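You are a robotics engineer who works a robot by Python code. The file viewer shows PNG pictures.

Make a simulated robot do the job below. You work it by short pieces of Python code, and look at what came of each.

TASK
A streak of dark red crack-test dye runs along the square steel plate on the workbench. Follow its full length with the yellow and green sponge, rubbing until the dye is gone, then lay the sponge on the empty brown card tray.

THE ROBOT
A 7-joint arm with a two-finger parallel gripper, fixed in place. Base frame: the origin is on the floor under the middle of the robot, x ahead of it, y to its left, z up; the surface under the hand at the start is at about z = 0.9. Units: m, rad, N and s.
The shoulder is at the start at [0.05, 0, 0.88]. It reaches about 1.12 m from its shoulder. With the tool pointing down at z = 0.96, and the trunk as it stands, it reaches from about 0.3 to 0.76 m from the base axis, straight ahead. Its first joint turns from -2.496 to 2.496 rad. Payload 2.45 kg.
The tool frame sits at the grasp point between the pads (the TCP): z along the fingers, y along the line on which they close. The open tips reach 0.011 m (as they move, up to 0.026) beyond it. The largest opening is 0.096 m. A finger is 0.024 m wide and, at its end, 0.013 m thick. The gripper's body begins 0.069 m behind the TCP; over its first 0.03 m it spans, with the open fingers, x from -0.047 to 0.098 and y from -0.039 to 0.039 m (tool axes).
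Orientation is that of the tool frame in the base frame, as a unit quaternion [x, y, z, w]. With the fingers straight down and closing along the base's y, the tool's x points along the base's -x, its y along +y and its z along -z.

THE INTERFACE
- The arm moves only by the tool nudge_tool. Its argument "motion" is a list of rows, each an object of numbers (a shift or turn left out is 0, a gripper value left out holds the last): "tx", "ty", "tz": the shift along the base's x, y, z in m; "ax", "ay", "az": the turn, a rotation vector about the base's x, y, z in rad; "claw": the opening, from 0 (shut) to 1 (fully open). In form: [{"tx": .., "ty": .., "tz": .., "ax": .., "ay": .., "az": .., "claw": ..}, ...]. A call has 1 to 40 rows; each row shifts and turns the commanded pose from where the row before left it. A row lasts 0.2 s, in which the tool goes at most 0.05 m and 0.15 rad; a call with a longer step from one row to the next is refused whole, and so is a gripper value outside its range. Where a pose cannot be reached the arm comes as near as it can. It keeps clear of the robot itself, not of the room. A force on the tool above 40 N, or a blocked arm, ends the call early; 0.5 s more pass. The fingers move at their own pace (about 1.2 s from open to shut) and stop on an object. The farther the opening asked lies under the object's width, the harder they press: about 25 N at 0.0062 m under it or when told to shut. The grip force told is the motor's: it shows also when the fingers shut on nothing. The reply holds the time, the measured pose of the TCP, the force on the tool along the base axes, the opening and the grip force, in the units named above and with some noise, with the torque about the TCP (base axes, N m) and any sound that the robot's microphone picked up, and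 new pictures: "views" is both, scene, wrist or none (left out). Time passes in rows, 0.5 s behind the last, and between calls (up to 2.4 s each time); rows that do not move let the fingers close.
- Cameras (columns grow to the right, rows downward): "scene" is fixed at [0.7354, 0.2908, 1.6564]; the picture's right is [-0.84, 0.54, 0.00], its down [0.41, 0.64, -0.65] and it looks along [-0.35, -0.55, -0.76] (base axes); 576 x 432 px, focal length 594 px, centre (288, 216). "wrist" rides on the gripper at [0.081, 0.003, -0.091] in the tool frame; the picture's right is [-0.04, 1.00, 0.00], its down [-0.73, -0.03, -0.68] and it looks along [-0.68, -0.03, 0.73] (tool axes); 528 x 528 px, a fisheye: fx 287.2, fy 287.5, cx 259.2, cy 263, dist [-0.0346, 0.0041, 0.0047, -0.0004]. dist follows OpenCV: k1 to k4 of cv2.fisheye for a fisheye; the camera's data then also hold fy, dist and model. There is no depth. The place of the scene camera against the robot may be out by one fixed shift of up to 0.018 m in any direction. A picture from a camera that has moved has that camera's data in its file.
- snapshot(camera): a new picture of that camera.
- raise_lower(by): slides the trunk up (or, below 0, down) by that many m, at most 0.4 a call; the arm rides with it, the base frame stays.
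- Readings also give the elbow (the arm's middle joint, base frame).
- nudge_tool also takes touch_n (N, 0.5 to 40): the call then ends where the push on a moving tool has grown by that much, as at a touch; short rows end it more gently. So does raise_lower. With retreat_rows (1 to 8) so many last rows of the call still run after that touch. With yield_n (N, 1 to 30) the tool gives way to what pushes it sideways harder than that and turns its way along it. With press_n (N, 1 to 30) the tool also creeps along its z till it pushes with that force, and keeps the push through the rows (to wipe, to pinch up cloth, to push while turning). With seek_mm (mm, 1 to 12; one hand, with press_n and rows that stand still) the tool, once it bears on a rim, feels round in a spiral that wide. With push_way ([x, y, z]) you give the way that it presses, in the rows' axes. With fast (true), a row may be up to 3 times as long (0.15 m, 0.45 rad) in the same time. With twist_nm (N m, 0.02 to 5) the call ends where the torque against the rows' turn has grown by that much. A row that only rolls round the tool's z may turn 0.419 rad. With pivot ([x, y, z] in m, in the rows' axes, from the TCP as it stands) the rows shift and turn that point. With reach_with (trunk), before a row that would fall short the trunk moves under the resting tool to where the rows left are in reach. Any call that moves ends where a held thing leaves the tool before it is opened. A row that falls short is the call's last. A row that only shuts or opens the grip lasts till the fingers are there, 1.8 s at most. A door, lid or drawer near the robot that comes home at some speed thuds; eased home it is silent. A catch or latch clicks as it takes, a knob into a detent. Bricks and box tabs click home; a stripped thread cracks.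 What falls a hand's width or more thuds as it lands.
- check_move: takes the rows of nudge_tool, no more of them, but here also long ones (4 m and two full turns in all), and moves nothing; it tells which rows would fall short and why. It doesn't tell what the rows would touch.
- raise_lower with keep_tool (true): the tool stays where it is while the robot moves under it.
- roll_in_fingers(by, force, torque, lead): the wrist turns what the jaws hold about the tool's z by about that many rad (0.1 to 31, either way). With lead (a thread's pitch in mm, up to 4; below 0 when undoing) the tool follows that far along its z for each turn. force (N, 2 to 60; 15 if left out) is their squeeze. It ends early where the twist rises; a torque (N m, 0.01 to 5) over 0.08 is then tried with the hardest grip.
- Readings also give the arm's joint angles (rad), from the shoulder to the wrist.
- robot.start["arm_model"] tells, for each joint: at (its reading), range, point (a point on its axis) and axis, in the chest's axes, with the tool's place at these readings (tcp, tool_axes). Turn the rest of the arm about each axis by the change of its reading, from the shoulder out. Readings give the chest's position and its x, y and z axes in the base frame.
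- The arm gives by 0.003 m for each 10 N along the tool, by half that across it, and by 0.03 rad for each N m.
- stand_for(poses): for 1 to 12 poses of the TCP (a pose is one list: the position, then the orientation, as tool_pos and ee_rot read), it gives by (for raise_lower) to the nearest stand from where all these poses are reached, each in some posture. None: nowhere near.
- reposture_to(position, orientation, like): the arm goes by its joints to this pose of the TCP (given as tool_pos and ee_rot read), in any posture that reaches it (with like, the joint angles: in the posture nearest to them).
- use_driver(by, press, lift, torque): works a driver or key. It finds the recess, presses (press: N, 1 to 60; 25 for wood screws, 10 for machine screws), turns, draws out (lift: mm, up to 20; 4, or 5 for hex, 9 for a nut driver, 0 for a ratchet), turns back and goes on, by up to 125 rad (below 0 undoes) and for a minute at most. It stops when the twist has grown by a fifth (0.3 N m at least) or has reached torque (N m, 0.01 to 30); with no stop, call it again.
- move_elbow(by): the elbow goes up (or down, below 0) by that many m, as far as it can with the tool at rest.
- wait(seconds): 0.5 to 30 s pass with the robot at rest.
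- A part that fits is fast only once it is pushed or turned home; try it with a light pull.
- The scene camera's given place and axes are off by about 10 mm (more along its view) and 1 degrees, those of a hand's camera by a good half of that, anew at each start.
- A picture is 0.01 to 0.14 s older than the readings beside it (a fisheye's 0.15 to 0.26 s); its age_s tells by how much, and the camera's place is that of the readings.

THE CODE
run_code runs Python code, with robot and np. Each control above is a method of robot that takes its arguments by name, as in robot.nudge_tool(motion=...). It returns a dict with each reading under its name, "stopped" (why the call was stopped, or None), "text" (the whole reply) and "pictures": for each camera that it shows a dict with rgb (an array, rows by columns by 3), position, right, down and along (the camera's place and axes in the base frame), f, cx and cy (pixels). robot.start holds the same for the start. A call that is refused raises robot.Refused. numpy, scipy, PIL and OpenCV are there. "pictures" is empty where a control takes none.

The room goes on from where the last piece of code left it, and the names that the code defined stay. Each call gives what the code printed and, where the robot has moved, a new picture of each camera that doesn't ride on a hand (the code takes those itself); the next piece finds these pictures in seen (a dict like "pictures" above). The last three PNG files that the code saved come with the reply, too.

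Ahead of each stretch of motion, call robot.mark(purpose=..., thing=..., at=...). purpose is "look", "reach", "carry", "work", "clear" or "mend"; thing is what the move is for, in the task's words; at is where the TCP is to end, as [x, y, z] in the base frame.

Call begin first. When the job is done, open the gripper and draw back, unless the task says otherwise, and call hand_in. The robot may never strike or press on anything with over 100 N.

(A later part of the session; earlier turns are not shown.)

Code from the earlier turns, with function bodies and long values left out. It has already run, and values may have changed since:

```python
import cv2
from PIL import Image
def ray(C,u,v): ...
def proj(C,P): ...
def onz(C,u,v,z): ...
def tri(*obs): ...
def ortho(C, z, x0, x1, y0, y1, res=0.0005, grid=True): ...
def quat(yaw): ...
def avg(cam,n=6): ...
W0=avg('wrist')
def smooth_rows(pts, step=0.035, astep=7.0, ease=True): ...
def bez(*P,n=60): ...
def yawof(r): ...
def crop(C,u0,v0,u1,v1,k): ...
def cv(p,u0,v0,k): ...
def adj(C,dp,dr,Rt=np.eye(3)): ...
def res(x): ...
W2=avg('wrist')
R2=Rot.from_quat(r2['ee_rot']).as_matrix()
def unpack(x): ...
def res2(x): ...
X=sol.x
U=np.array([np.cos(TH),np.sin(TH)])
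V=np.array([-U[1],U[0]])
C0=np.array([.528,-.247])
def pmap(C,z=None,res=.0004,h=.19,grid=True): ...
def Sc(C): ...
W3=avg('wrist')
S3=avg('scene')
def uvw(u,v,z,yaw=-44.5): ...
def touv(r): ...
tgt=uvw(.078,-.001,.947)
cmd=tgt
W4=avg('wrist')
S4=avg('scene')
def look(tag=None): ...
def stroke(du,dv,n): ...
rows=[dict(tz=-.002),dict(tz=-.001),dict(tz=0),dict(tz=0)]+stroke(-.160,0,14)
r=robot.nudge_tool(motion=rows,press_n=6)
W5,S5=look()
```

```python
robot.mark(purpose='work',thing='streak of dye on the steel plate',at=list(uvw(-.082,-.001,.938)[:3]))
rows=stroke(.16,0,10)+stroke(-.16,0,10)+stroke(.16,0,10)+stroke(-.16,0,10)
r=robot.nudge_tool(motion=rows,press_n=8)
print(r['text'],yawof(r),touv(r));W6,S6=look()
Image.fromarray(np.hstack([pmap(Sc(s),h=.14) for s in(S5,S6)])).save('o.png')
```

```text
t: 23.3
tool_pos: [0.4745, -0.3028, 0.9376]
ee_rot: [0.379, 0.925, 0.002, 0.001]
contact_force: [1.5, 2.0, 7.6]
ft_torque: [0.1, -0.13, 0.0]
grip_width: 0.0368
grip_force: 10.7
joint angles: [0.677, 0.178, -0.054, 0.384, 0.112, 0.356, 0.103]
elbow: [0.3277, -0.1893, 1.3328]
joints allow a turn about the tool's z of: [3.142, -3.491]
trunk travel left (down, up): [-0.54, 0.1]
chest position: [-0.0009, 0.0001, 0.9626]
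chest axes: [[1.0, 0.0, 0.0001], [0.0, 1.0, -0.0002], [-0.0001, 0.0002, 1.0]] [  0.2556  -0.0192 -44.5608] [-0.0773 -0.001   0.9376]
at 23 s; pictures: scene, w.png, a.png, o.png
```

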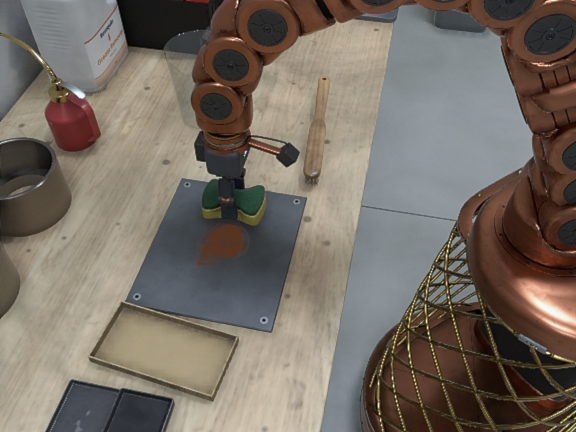

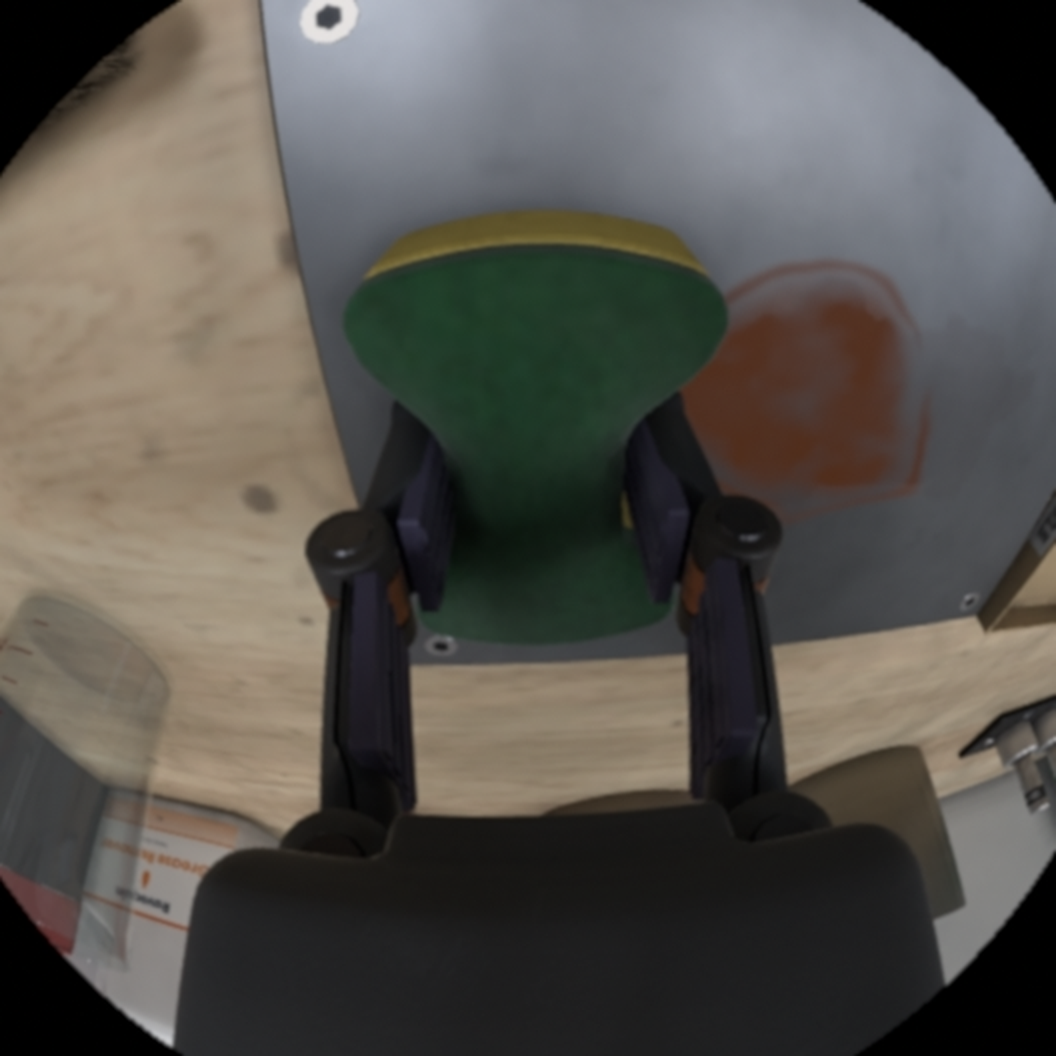

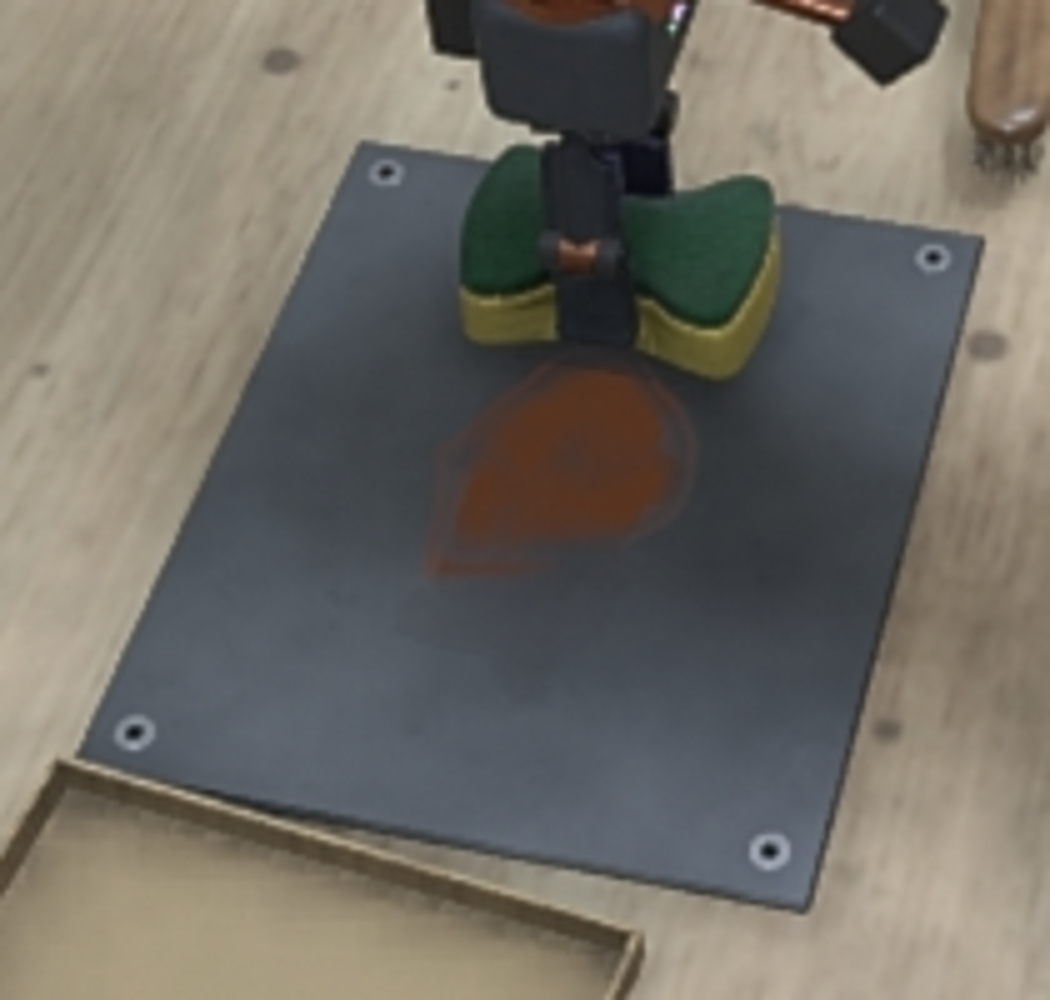

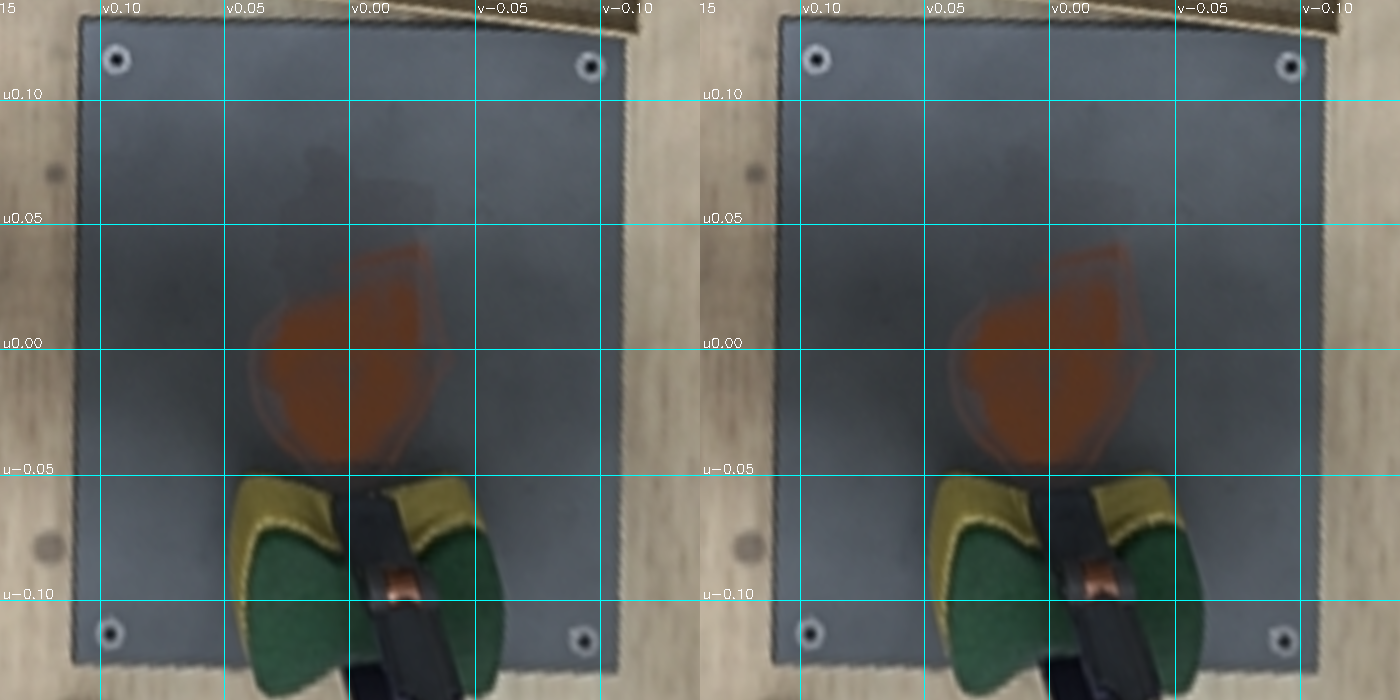

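```python
def Wc(C):
    # tool axes from the camera axes
    B=lambda c:np.c_[c['right'],c['down'],c['along']]
    Rt=B(C)@B(W2).T@R2
    return adj(C,X[6:9],X[9:12],Rt)
def red(C):
    m=pmap(C,h=.14,res=.001,grid=False).astype(float);m=cv2.GaussianBlur(m,(0,0),1)
    q=np.log((m[...,0]+1)/(m[...,2]+1));return q-np.median(q[100:150,60:85])
def rep(lst):
    for C in lst:
        q=red(C);print([round(float(q[a:b,c:d].mean()),4) for a,b,c,d in[(90,180,95,185),(90,180,95,120),(90,180,120,150),(90,180,150,185),(60,92,115,175)]])
rep([Sc(S5),Sc(S6)]);rep([Wc(W5),Wc(W6)])
def vis(lst,mx=1.): return np.hstack([cv2.resize(cv2.applyColorMap(np.clip((red(c)/mx+.1)*230,0,255).astype(np.uint8),cv2.COLORMAP_TURBO)[...,::-1],None,fx=2,fy=2) for c in lst])
Image.fromarray(np.vstack([vis([Sc(S5),Sc(S6)]),vis([Wc(W5),Wc(W6)])])).save('o.png')
```

```text
[0.4576, 0.2623, 0.6874, 0.4002, -0.0071]
[0.4505, 0.2589, 0.6782, 0.3922, -0.0152]
[0.3906, 0.2028, 0.5674, 0.3733, 0.0407]
[0.3774, 0.186, 0.5459, 0.3697, 0.0353]
at 23 s; pictures: o.png
```

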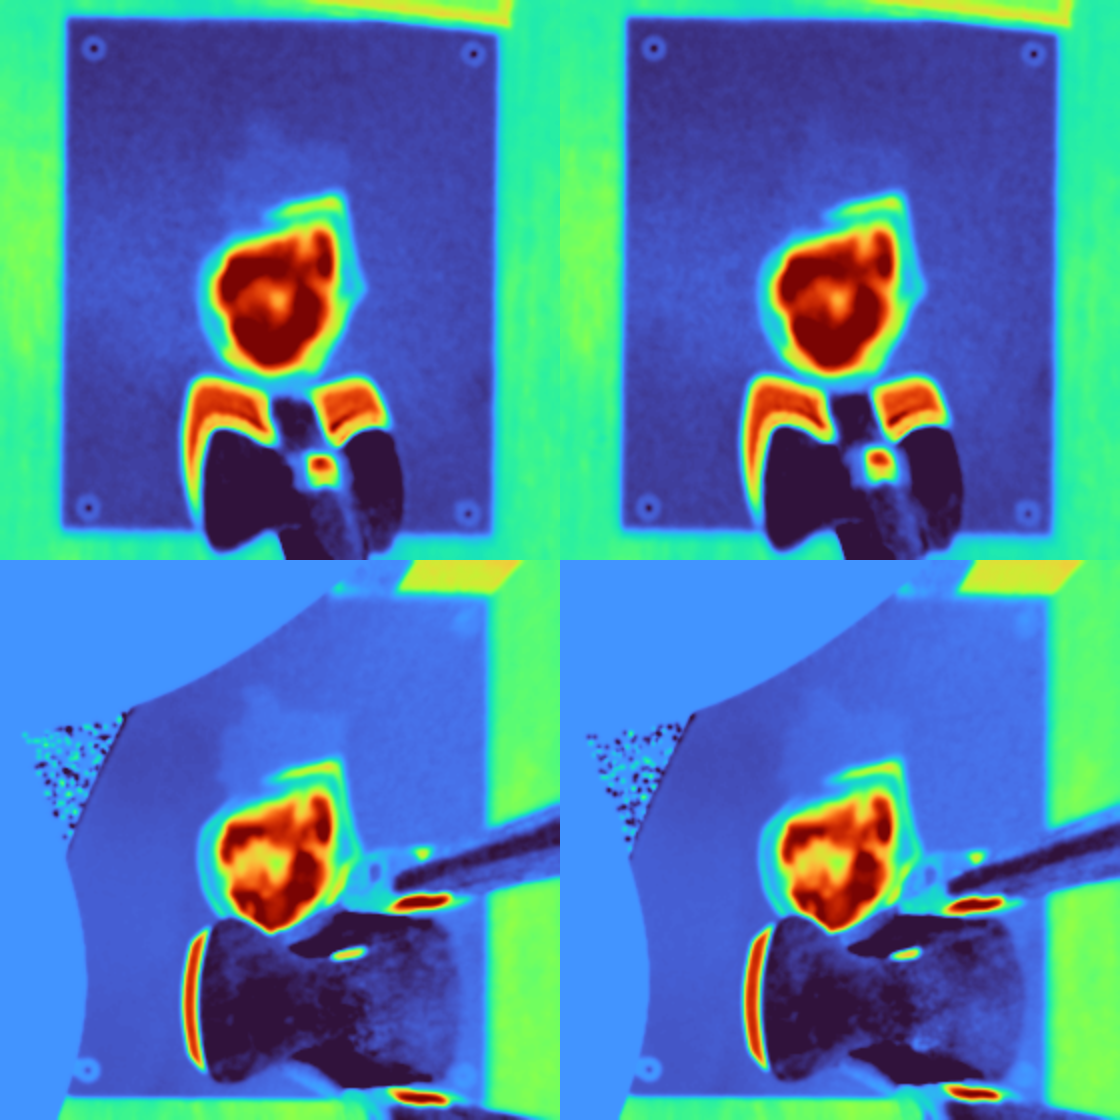

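```python
robot.mark(purpose='work',thing='streak of dye on the steel plate',at=list(uvw(-.082,-.001,.934)[:3]))
rows=stroke(.127,0,8)+stroke(-.095,0,6)+stroke(.095,0,6)+stroke(-.095,0,6)+stroke(.095,0,6)+stroke(-.127,0,8)
r=robot.nudge_tool(motion=rows,press_n=13)
print(r['text'],yawof(r),touv(r));W7,S7=look()
rep([Sc(S6),Sc(S7)]);rep([Wc(W6),Wc(W7)])
Image.fromarray(np.vstack([vis([Sc(S6),Sc(S7)]),vis([Wc(W6),Wc(W7)])])).save('o.png')
```

```text
t: 31.7
tool_pos: [0.4742, -0.3043, 0.9333]
ee_rot: [0.379, 0.925, 0.004, 0.006]
contact_force: [2.9, 4.3, 12.7]
ft_torque: [0.17, -0.16, 0.01]
grip_width: 0.0373
grip_force: 12.0
joint angles: [0.66, 0.18, -0.033, 0.386, 0.079, 0.351, 0.115]
elbow: [0.3271, -0.1951, 1.3302]
joints allow a turn about the tool's z of: [3.142, -3.491]
trunk travel left (down, up): [-0.54, 0.1]
chest position: [-0.0011, 0.0002, 0.9626]
chest axes: [[1.0, 0.0, 0.0002], [0.0, 1.0, -0.0003], [-0.0002, 0.0003, 1.0]] [  0.6851  -0.4626 -44.5635] [-0.0786 -0.0018  0.9333]
[0.4505, 0.2589, 0.6782, 0.3922, -0.0152]
[0.4422, 0.2559, 0.6657, 0.3838, -0.0212]
[0.3774, 0.186, 0.5459, 0.3697, 0.0353]
[0.3685, 0.185, 0.5237, 0.3666, 0.0346]
at 32 s; pictures: scene, w.png, a.png, o.png
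```

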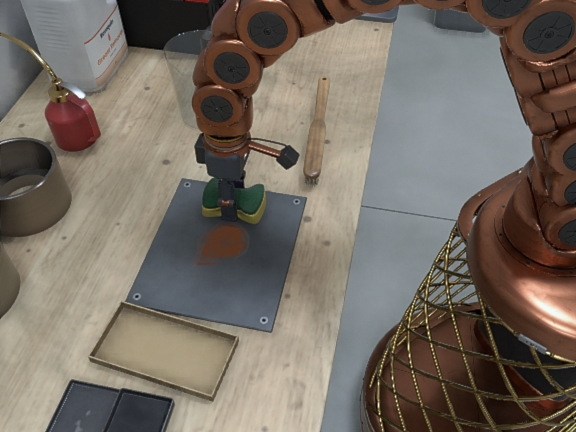

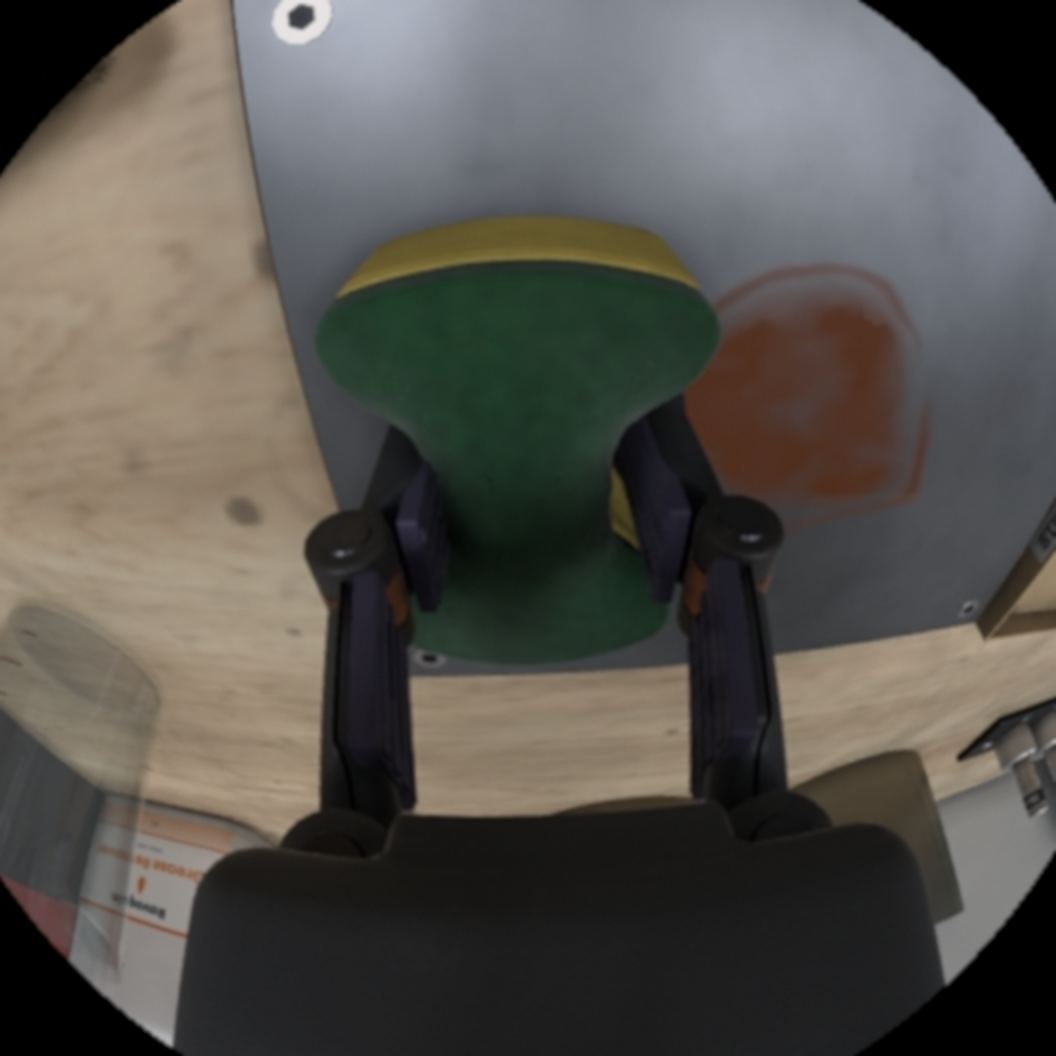

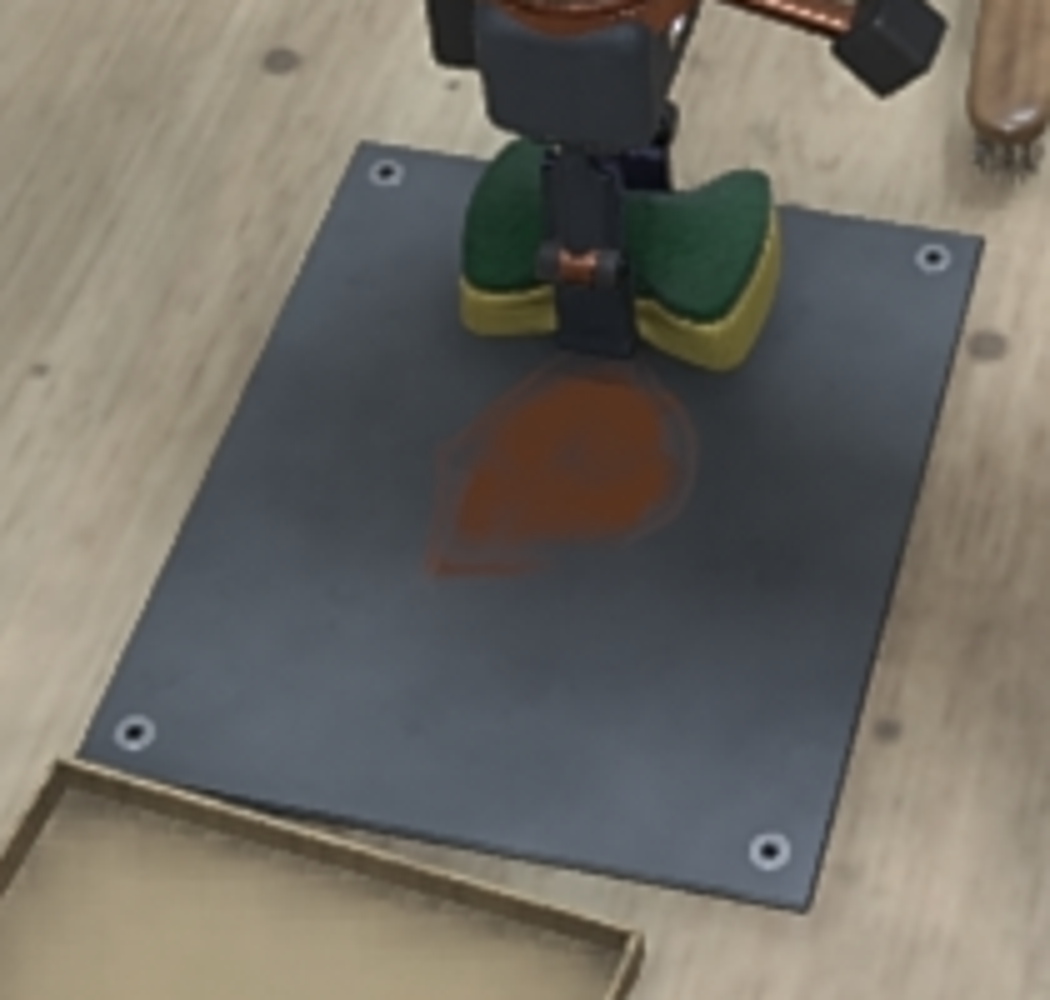

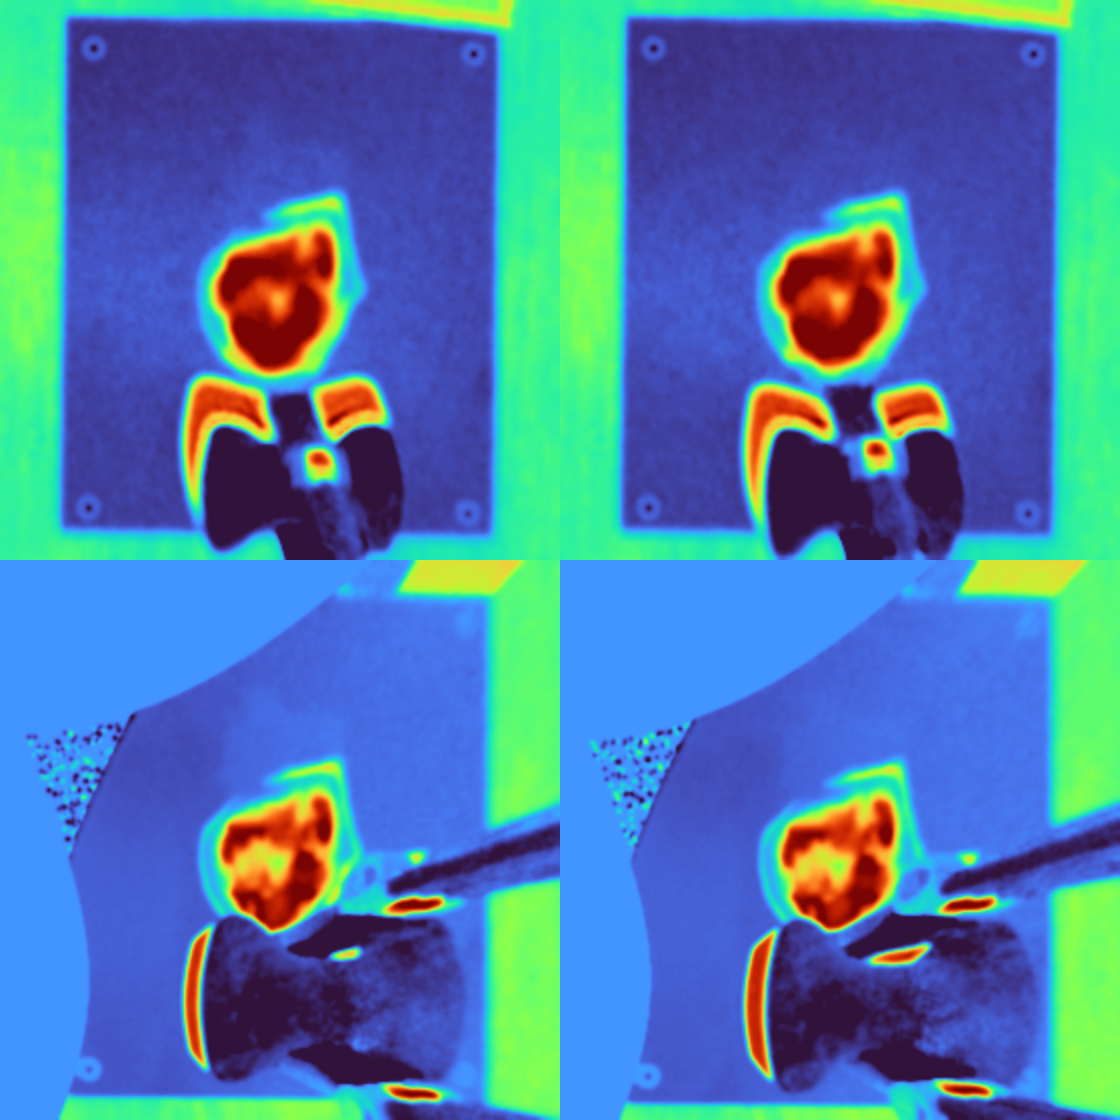

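```python
q5,q6,q7=[red(Sc(s)) for s in(S5,S6,S7)]
m=np.zeros_like(q5,bool);m[85:172,90:190]=True
qm=(q5+q6+q7)/3
M5,M6,M7=[pmap(Sc(s),h=.14,res=.001,grid=False).astype(float) for s in(S5,S6,S7)]
for a,b in[(-1,.03),(.03,.15),(.15,.3),(.3,.5),(.5,.7),(.7,.9),(.9,1.05),(1.05,2)]:
    k=m&(qm>a)&(qm<=b);print(a,b,k.sum(),[round(float(q[k].mean()),4) for q in(q5,q6,q7)],[M[k].mean(0).round(1) for M in(M5,M6,M7)])
def dv(a,b): return cv2.resize(np.clip(128+cv2.GaussianBlur(b-a,(0,0),1.5)*1500,0,255).astype(np.uint8),None,fx=2,fy=2)
Image.fromarray(np.hstack([dv(q5,q6),dv(q6,q7),dv(q5,q7)])).save('o.png')
ims=[np.clip(pmap(Wc(w),h=.09,res=.0004,grid=False)*1.6,0,255).astype(np.uint8) for w in(W4,W5,W6,W7)]
Image.fromarray(np.vstack([np.hstack(ims[:2]),np.hstack(ims[2:])])).save('a.png')
Image.fromarray(crop(W0,340,125,445,230,9)).save('b.png')
```

```text
-1 0.03 3362 [0.0031, -0.002, -0.0047] [array([62.4, 66.5, 71.3]), array([63.1, 67.5, 72.5]), array([64. , 68.6, 73.8])]
0.03 0.15 632 [0.0875, 0.0802, 0.0762] [array([61.5, 61.8, 64.8]), array([61.7, 62.4, 65.5]), array([62.4, 63.2, 66.5])]
0.15 0.3 914 [0.2304, 0.2248, 0.2206] [array([67.9, 61.4, 61.6]), array([68.1, 61.7, 62.1]), array([68.4, 62.1, 62.7])]
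0.3 0.5 731 [0.4041, 0.3892, 0.3767] [array([72.8, 58.6, 55.3]), array([73.1, 59.5, 56.4]), array([73.6, 60.4, 57.6])]
0.5 0.7 454 [0.6124, 0.6014, 0.5883] [array([76.6, 55.3, 47.1]), array([76.6, 55.6, 47.6]), array([76.9, 56.1, 48.5])]
0.7 0.9 834 [0.825, 0.8155, 0.8053] [array([81.3, 53.2, 40.1]), array([81.3, 53.4, 40.5]), array([81.4, 53.7, 41.1])]
0.9 1.05 1177 [0.9824, 0.977, 0.9671] [array([84.8, 52.4, 35.6]), array([84.8, 52.5, 35.8]), array([84.8, 52.7, 36.2])]
1.05 2 596 [1.0968, 1.0919, 1.0892] [array([86.9, 52. , 32.4]), array([86.8, 52.1, 32.5]), array([86.8, 52. , 32.6])]
at 32 s; pictures: o.png, a.png, b.png
```

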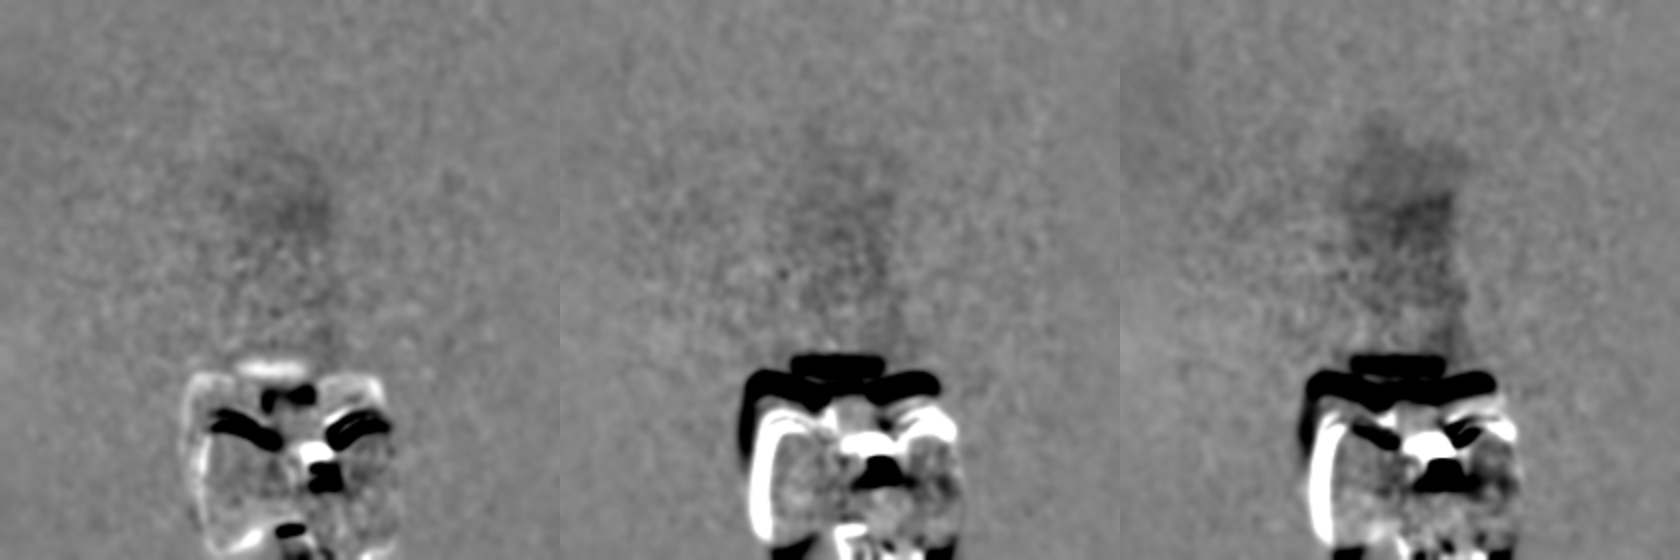

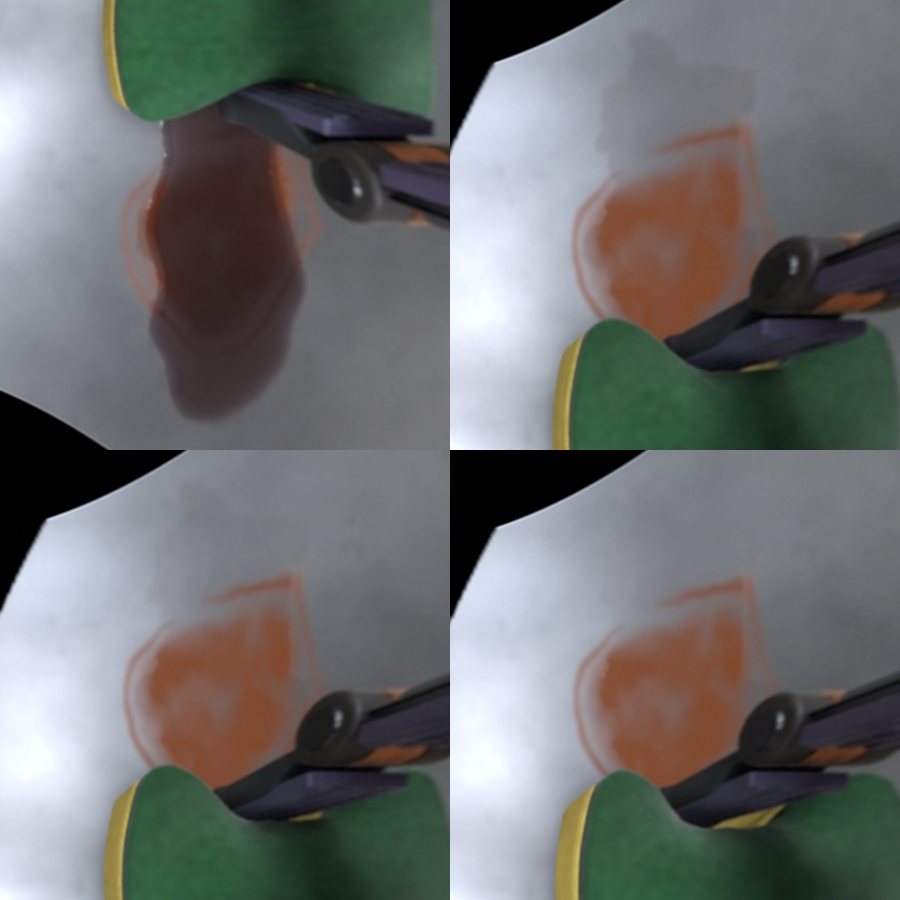

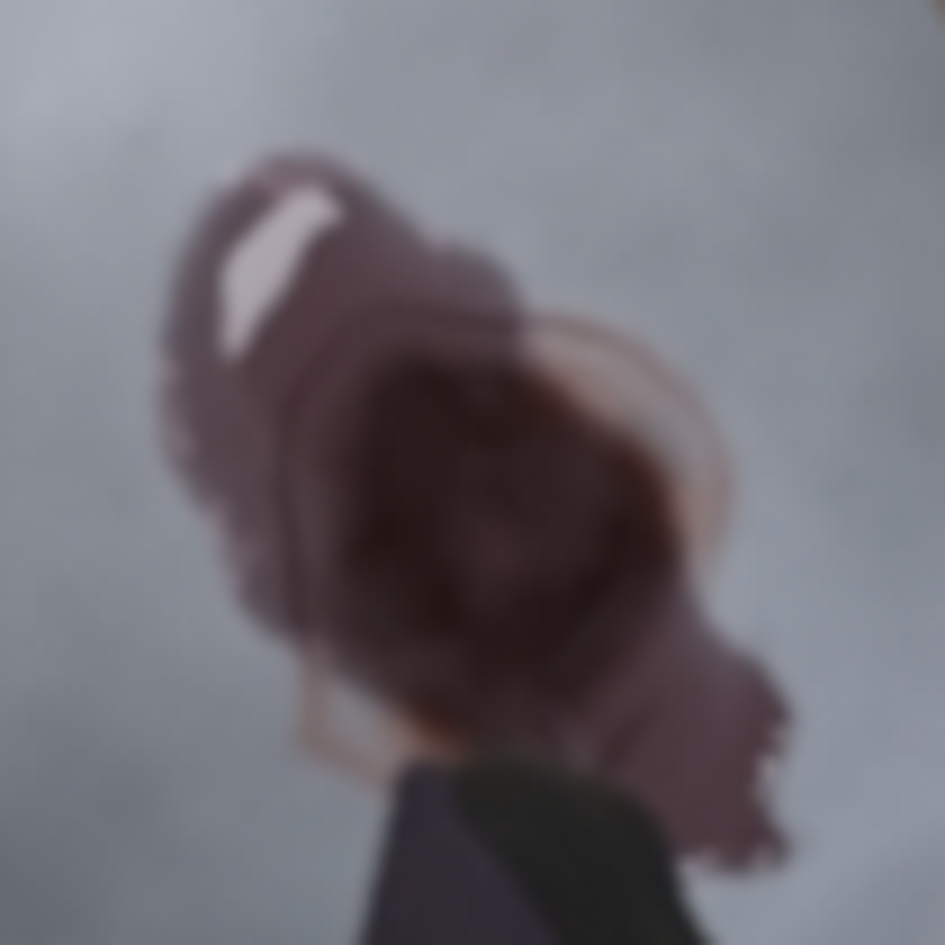

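```python
S7=avg('scene',24);W7=avg('wrist',16)
q7=red(Sc(S7));M7=pmap(Sc(S7),h=.14,res=.001,grid=False).astype(float)
for row in range(70,135,2):
    sl=(slice(row,row+2),slice(146,160))
    print(round(.14-row*.001,3),[round(float(q[sl].mean()),3) for q in(q5,q6,q7)],round(float((q7-q5)[sl].mean()),3),M5[sl].mean((0,1)).round(1),(M7-M5)[sl].mean((0,1)).round(1))
Image.fromarray(np.hstack([dv(q5,q7),cv2.resize(np.clip(q7*200+30,0,255).astype(np.uint8),None,fx=2,fy=2)])).save('o.png')
```

```text
0.07 [-0.017, -0.019, -0.023] -0.007 [76.6 82.4 89.1] [3.3 4.1 4.8]
0.068 [-0.009, -0.015, -0.02] -0.011 [72.4 77.  83.6] [6.3 7.5 8.5]
0.066 [-0.003, -0.006, -0.016] -0.013 [71.6 75.6 82.2] [6.4 7.9 8.8]
0.064 [0.001, -0.008, -0.014] -0.015 [71.3 74.7 81.5] [5.4 7.8 7.8]
0.062 [0.004, -0.011, -0.013] -0.017 [70.2 73.8 80. ] [5.2 6.9 7.7]
0.06 [0.005, -0.011, -0.011] -0.016 [69.4 73.  79.1] [5.2 6.9 7.5]
0.058 [0.007, -0.009, -0.01] -0.017 [69.3 72.9 78.6] [4.8 6.6 7.2]
0.056 [0.005, -0.006, -0.011] -0.017 [69.1 72.6 78.8] [4.6 6.8 6.9]
0.054 [0.007, -0.006, -0.01] -0.017 [68.6 71.9 78. ] [4.6 6.7 6.8]
0.052 [0.012, -0.005, -0.008] -0.02 [68.2 71.6 76.9] [4.1 5.9 6.7]
0.05 [0.013, -0.001, -0.006] -0.019 [67.6 71.  76.3] [3.8 5.4 6.1]
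0.048 [0.013, -0.001, -0.005] -0.018 [66.5 69.7 75.1] [4.1 5.8 6.4]
0.046 [0.021, 0.008, 0.003] -0.019 [65.7 68.5 73.9] [3.9 5.6 5.9]
0.044 [0.064, 0.047, 0.035] -0.029 [66.4 67.5 71.9] [3.4 5.6 6.2]
0.042 [0.169, 0.151, 0.133] -0.036 [69.3 65.2 67.4] [3.2 5.5 6.1]
0.04 [0.332, 0.308, 0.289] -0.042 [73.9 61.7 60.1] [1.9 4.  4.3]
0.038 [0.45, 0.42, 0.403] -0.048 [76.6 58.9 54.2] [0.5 2.6 3.4]
0.036 [0.436, 0.406, 0.392] -0.043 [75.8 59.1 55.2] [1.4 3.5 3.8]
0.034 [0.357, 0.332, 0.32] -0.036 [73.2 60.5 58.9] [2.8 4.2 4.6]
0.032 [0.33, 0.305, 0.293] -0.036 [72.  60.7 59.6] [2.2 3.9 4.4]
0.03 [0.378, 0.353, 0.34] -0.038 [73.1 59.8 57.3] [1.7 3.4 3.8]
0.028 [0.473, 0.446, 0.429] -0.044 [75.8 58.8 53.6] [1.2 2.7 3.6]
0.026 [0.576, 0.552, 0.533] -0.043 [78.2 57.3 49.7] [0.9 2.2 3.1]
0.024 [0.664, 0.647, 0.632] -0.032 [79.8 56.1 46.5] [0.4 1.3 1.9]
0.022 [0.732, 0.718, 0.706] -0.026 [81.3 55.3 44.1] [0.4 1.1 1.4]
0.02 [0.773, 0.755, 0.744] -0.029 [82.  54.4 42.8] [0.2 1.1 1.5]
0.018 [0.793, 0.776, 0.765] -0.029 [82.1 54.3 42. ] [0.3 1.1 1.7]
0.016 [0.808, 0.798, 0.788] -0.019 [82.  54.  41.5] [0.8 1.2 1.3]
0.014 [0.84, 0.833, 0.824] -0.016 [82.4 53.8 40.4] [0.8 0.9 1.2]
0.012 [0.889, 0.885, 0.871] -0.018 [83.9 53.9 38.9] [0.  0.4 0.9]
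0.01 [0.937, 0.933, 0.919] -0.018 [84.6 53.4 37.3] [0.2 0.2 0.9]
0.008 [0.965, 0.959, 0.944] -0.021 [84.7 52.8 36.2] [0.6 0.4 1.2]
0.006 [0.967, 0.967, 0.946] -0.021 [85.  52.8 36.4] [0.3 0.5 1. ]
at 32 s; pictures: o.png
```

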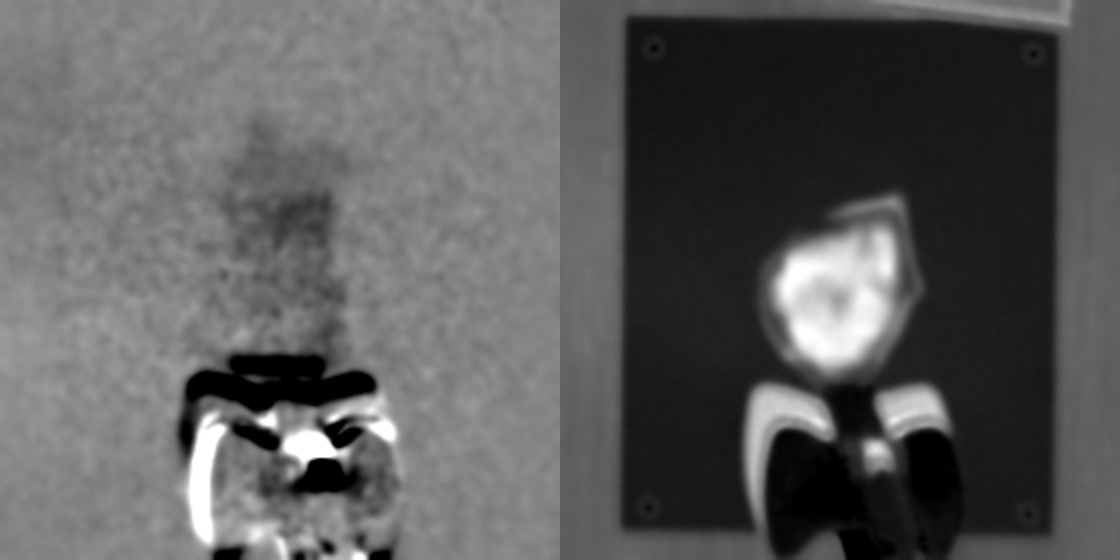

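```python
robot.mark(purpose='work',thing='streak of dye on the steel plate',at=list(uvw(-.082,-.001,.934)[:3]))
rows=stroke(.12,0,4)+(stroke(-.08,0,2)+stroke(.08,0,2))*8+stroke(-.12,0,4)
r=robot.nudge_tool(motion=rows,press_n=13)
print(r['text'],yawof(r),touv(r));W8,S8=look()
S8=avg('scene',24);q8=red(Sc(S8))
rep([Sc(S7),Sc(S8)]);rep([Wc(W7),Wc(W8)])
Image.fromarray(np.hstack([dv(q7,q8),cv2.resize(np.clip(q8*200+30,0,255).astype(np.uint8),None,fx=2,fy=2)])).save('o.png')
```

```text
t: 40.2
tool_pos: [0.4742, -0.3027, 0.9332]
ee_rot: [0.38, 0.925, 0.002, 0.002]
contact_force: [2.3, 3.8, 12.0]
ft_torque: [0.07, -0.04, 0.02]
grip_width: 0.0369
grip_force: 10.2
joint angles: [0.635, 0.182, -0.01, 0.386, 0.028, 0.351, 0.143]
elbow: [0.3245, -0.1971, 1.3242]
joints allow a turn about the tool's z of: [3.142, -3.491]
trunk travel left (down, up): [-0.54, 0.1]
chest position: [-0.0008, 0.0016, 0.9645]
chest axes: [[1.0, 0.0001, 0.0001], [-0.0001, 1.0, -0.0004], [-0.0001, 0.0004, 1.0]] [  0.2991  -0.1249 -44.6671] [-0.0774 -0.0007  0.9332]
[0.4438, 0.2571, 0.6676, 0.3854, -0.0188]
[0.4415, 0.2557, 0.6659, 0.3819, -0.0227]
[0.3669, 0.1842, 0.5211, 0.3653, 0.0345]
[0.3699, 0.1821, 0.5371, 0.3607, 0.03]
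at 40 s; pictures: scene, w.png, a.png, o.png
```

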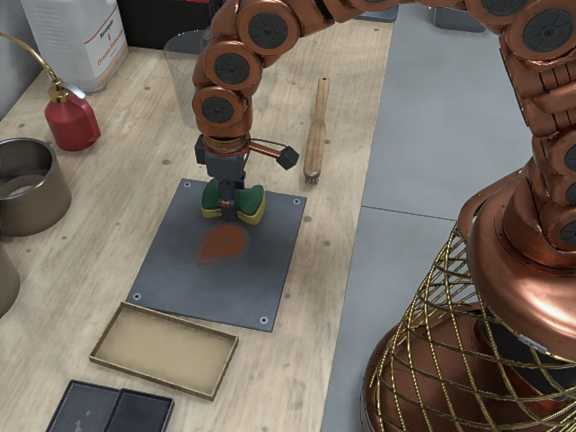

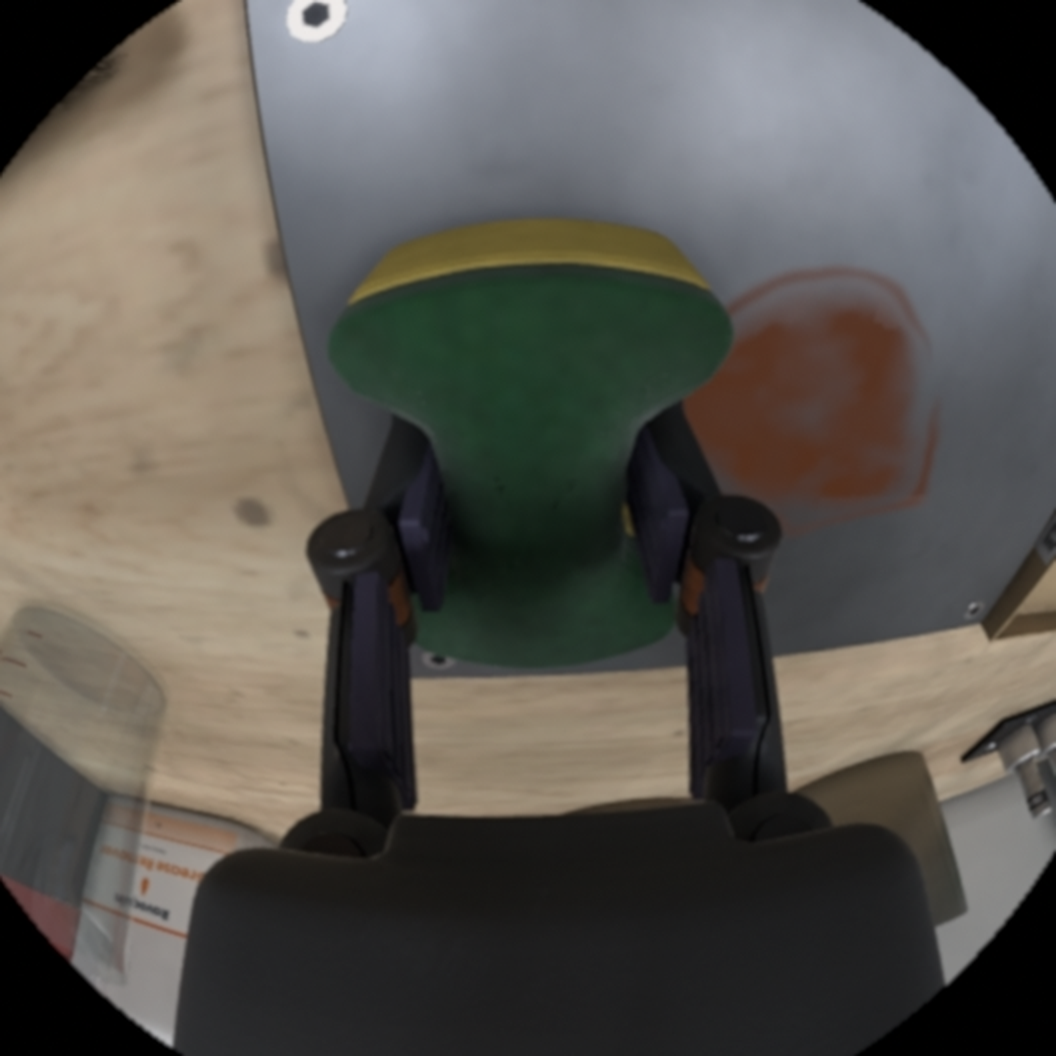

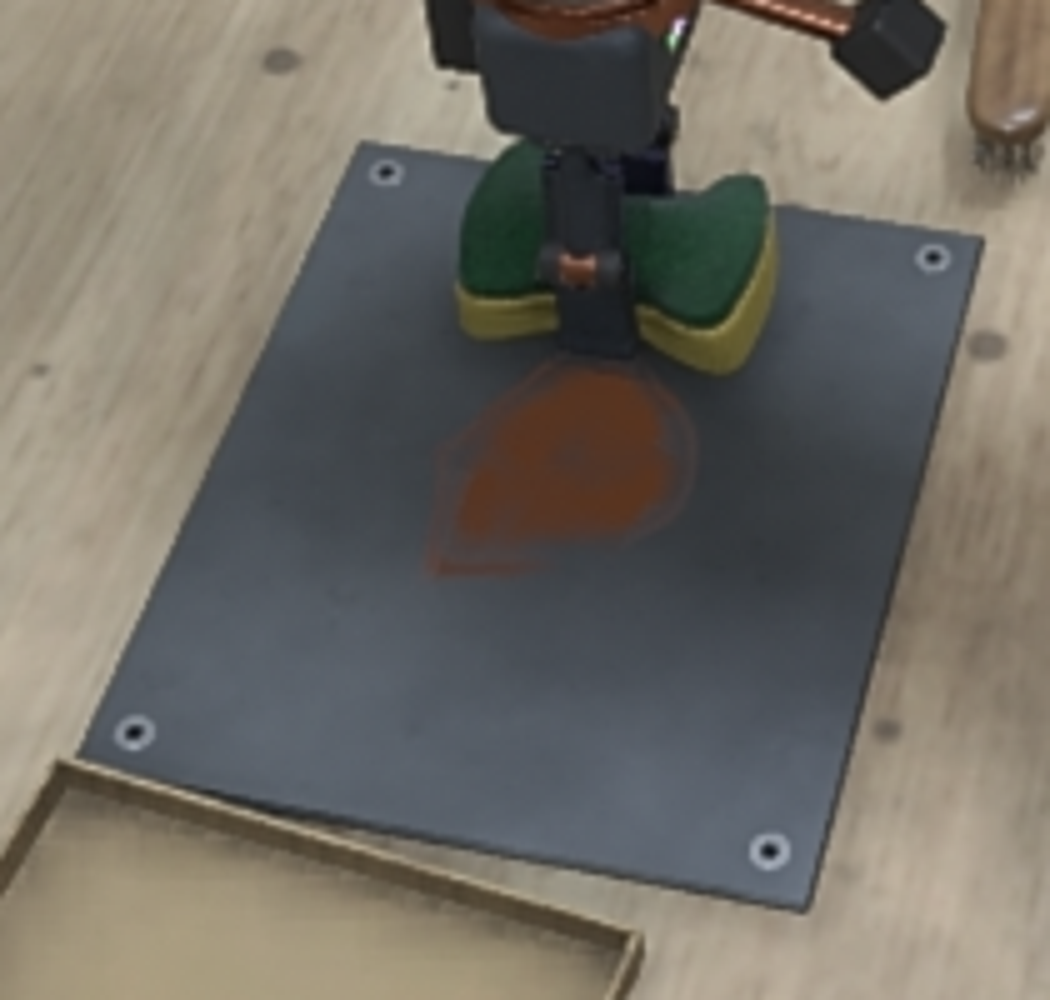

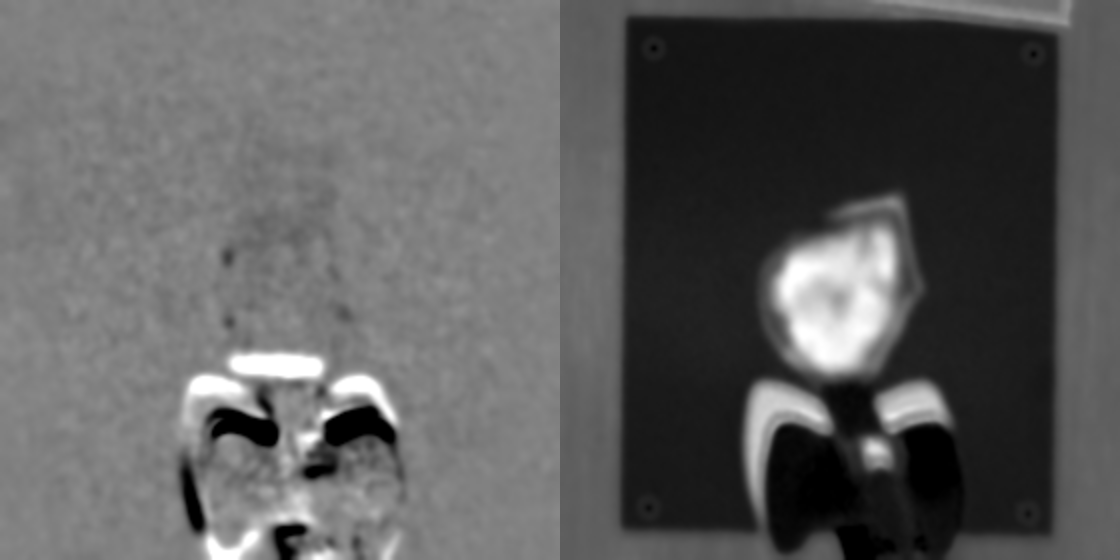

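```python
robot.mark(purpose='work',thing='streak of dye on the steel plate',at=list(uvw(.082,-.001,.94)[:3]))
rows=stroke(.162,0,14);rows[0]['tz']=.003;rows[1]['tz']=.002
r=robot.nudge_tool(motion=rows,press_n=5)
print(r['text'],yawof(r),touv(r));W9,S9=look();r9=r
W9=avg('wrist',12)
ims=[np.clip(pmap(Wc(w),h=.14,res=.0004,grid=False)*1.6,0,255).astype(np.uint8) for w in(W4,W9)]
Image.fromarray(np.hstack(ims)).save('o.png')
```

```text
t: 43.4
tool_pos: [0.5855, -0.1904, 0.9343]
ee_rot: [0.38, 0.925, 0.0, 0.001]
contact_force: [-1.7, -2.0, 4.4]
ft_torque: [-0.08, 0.05, 0.01]
grip_width: 0.0369
grip_force: 10.4
joint angles: [0.454, 0.223, -0.098, 0.319, 0.164, 0.396, 0.387]
elbow: [0.4033, -0.1166, 1.31]
joints allow a turn about the tool's z of: [2.618, -3.491]
trunk travel left (down, up): [-0.54, 0.1]
chest position: [-0.0008, 0.0013, 0.9646]
chest axes: [[1.0, 0.0, 0.0002], [0.0, 1.0, 0.0], [-0.0002, 0.0, 1.0]] [  0.0435  -0.106  -44.6668] [ 0.0807 -0.0013  0.9343]
at 43 s; pictures: scene, w.png, a.png, o.png
```

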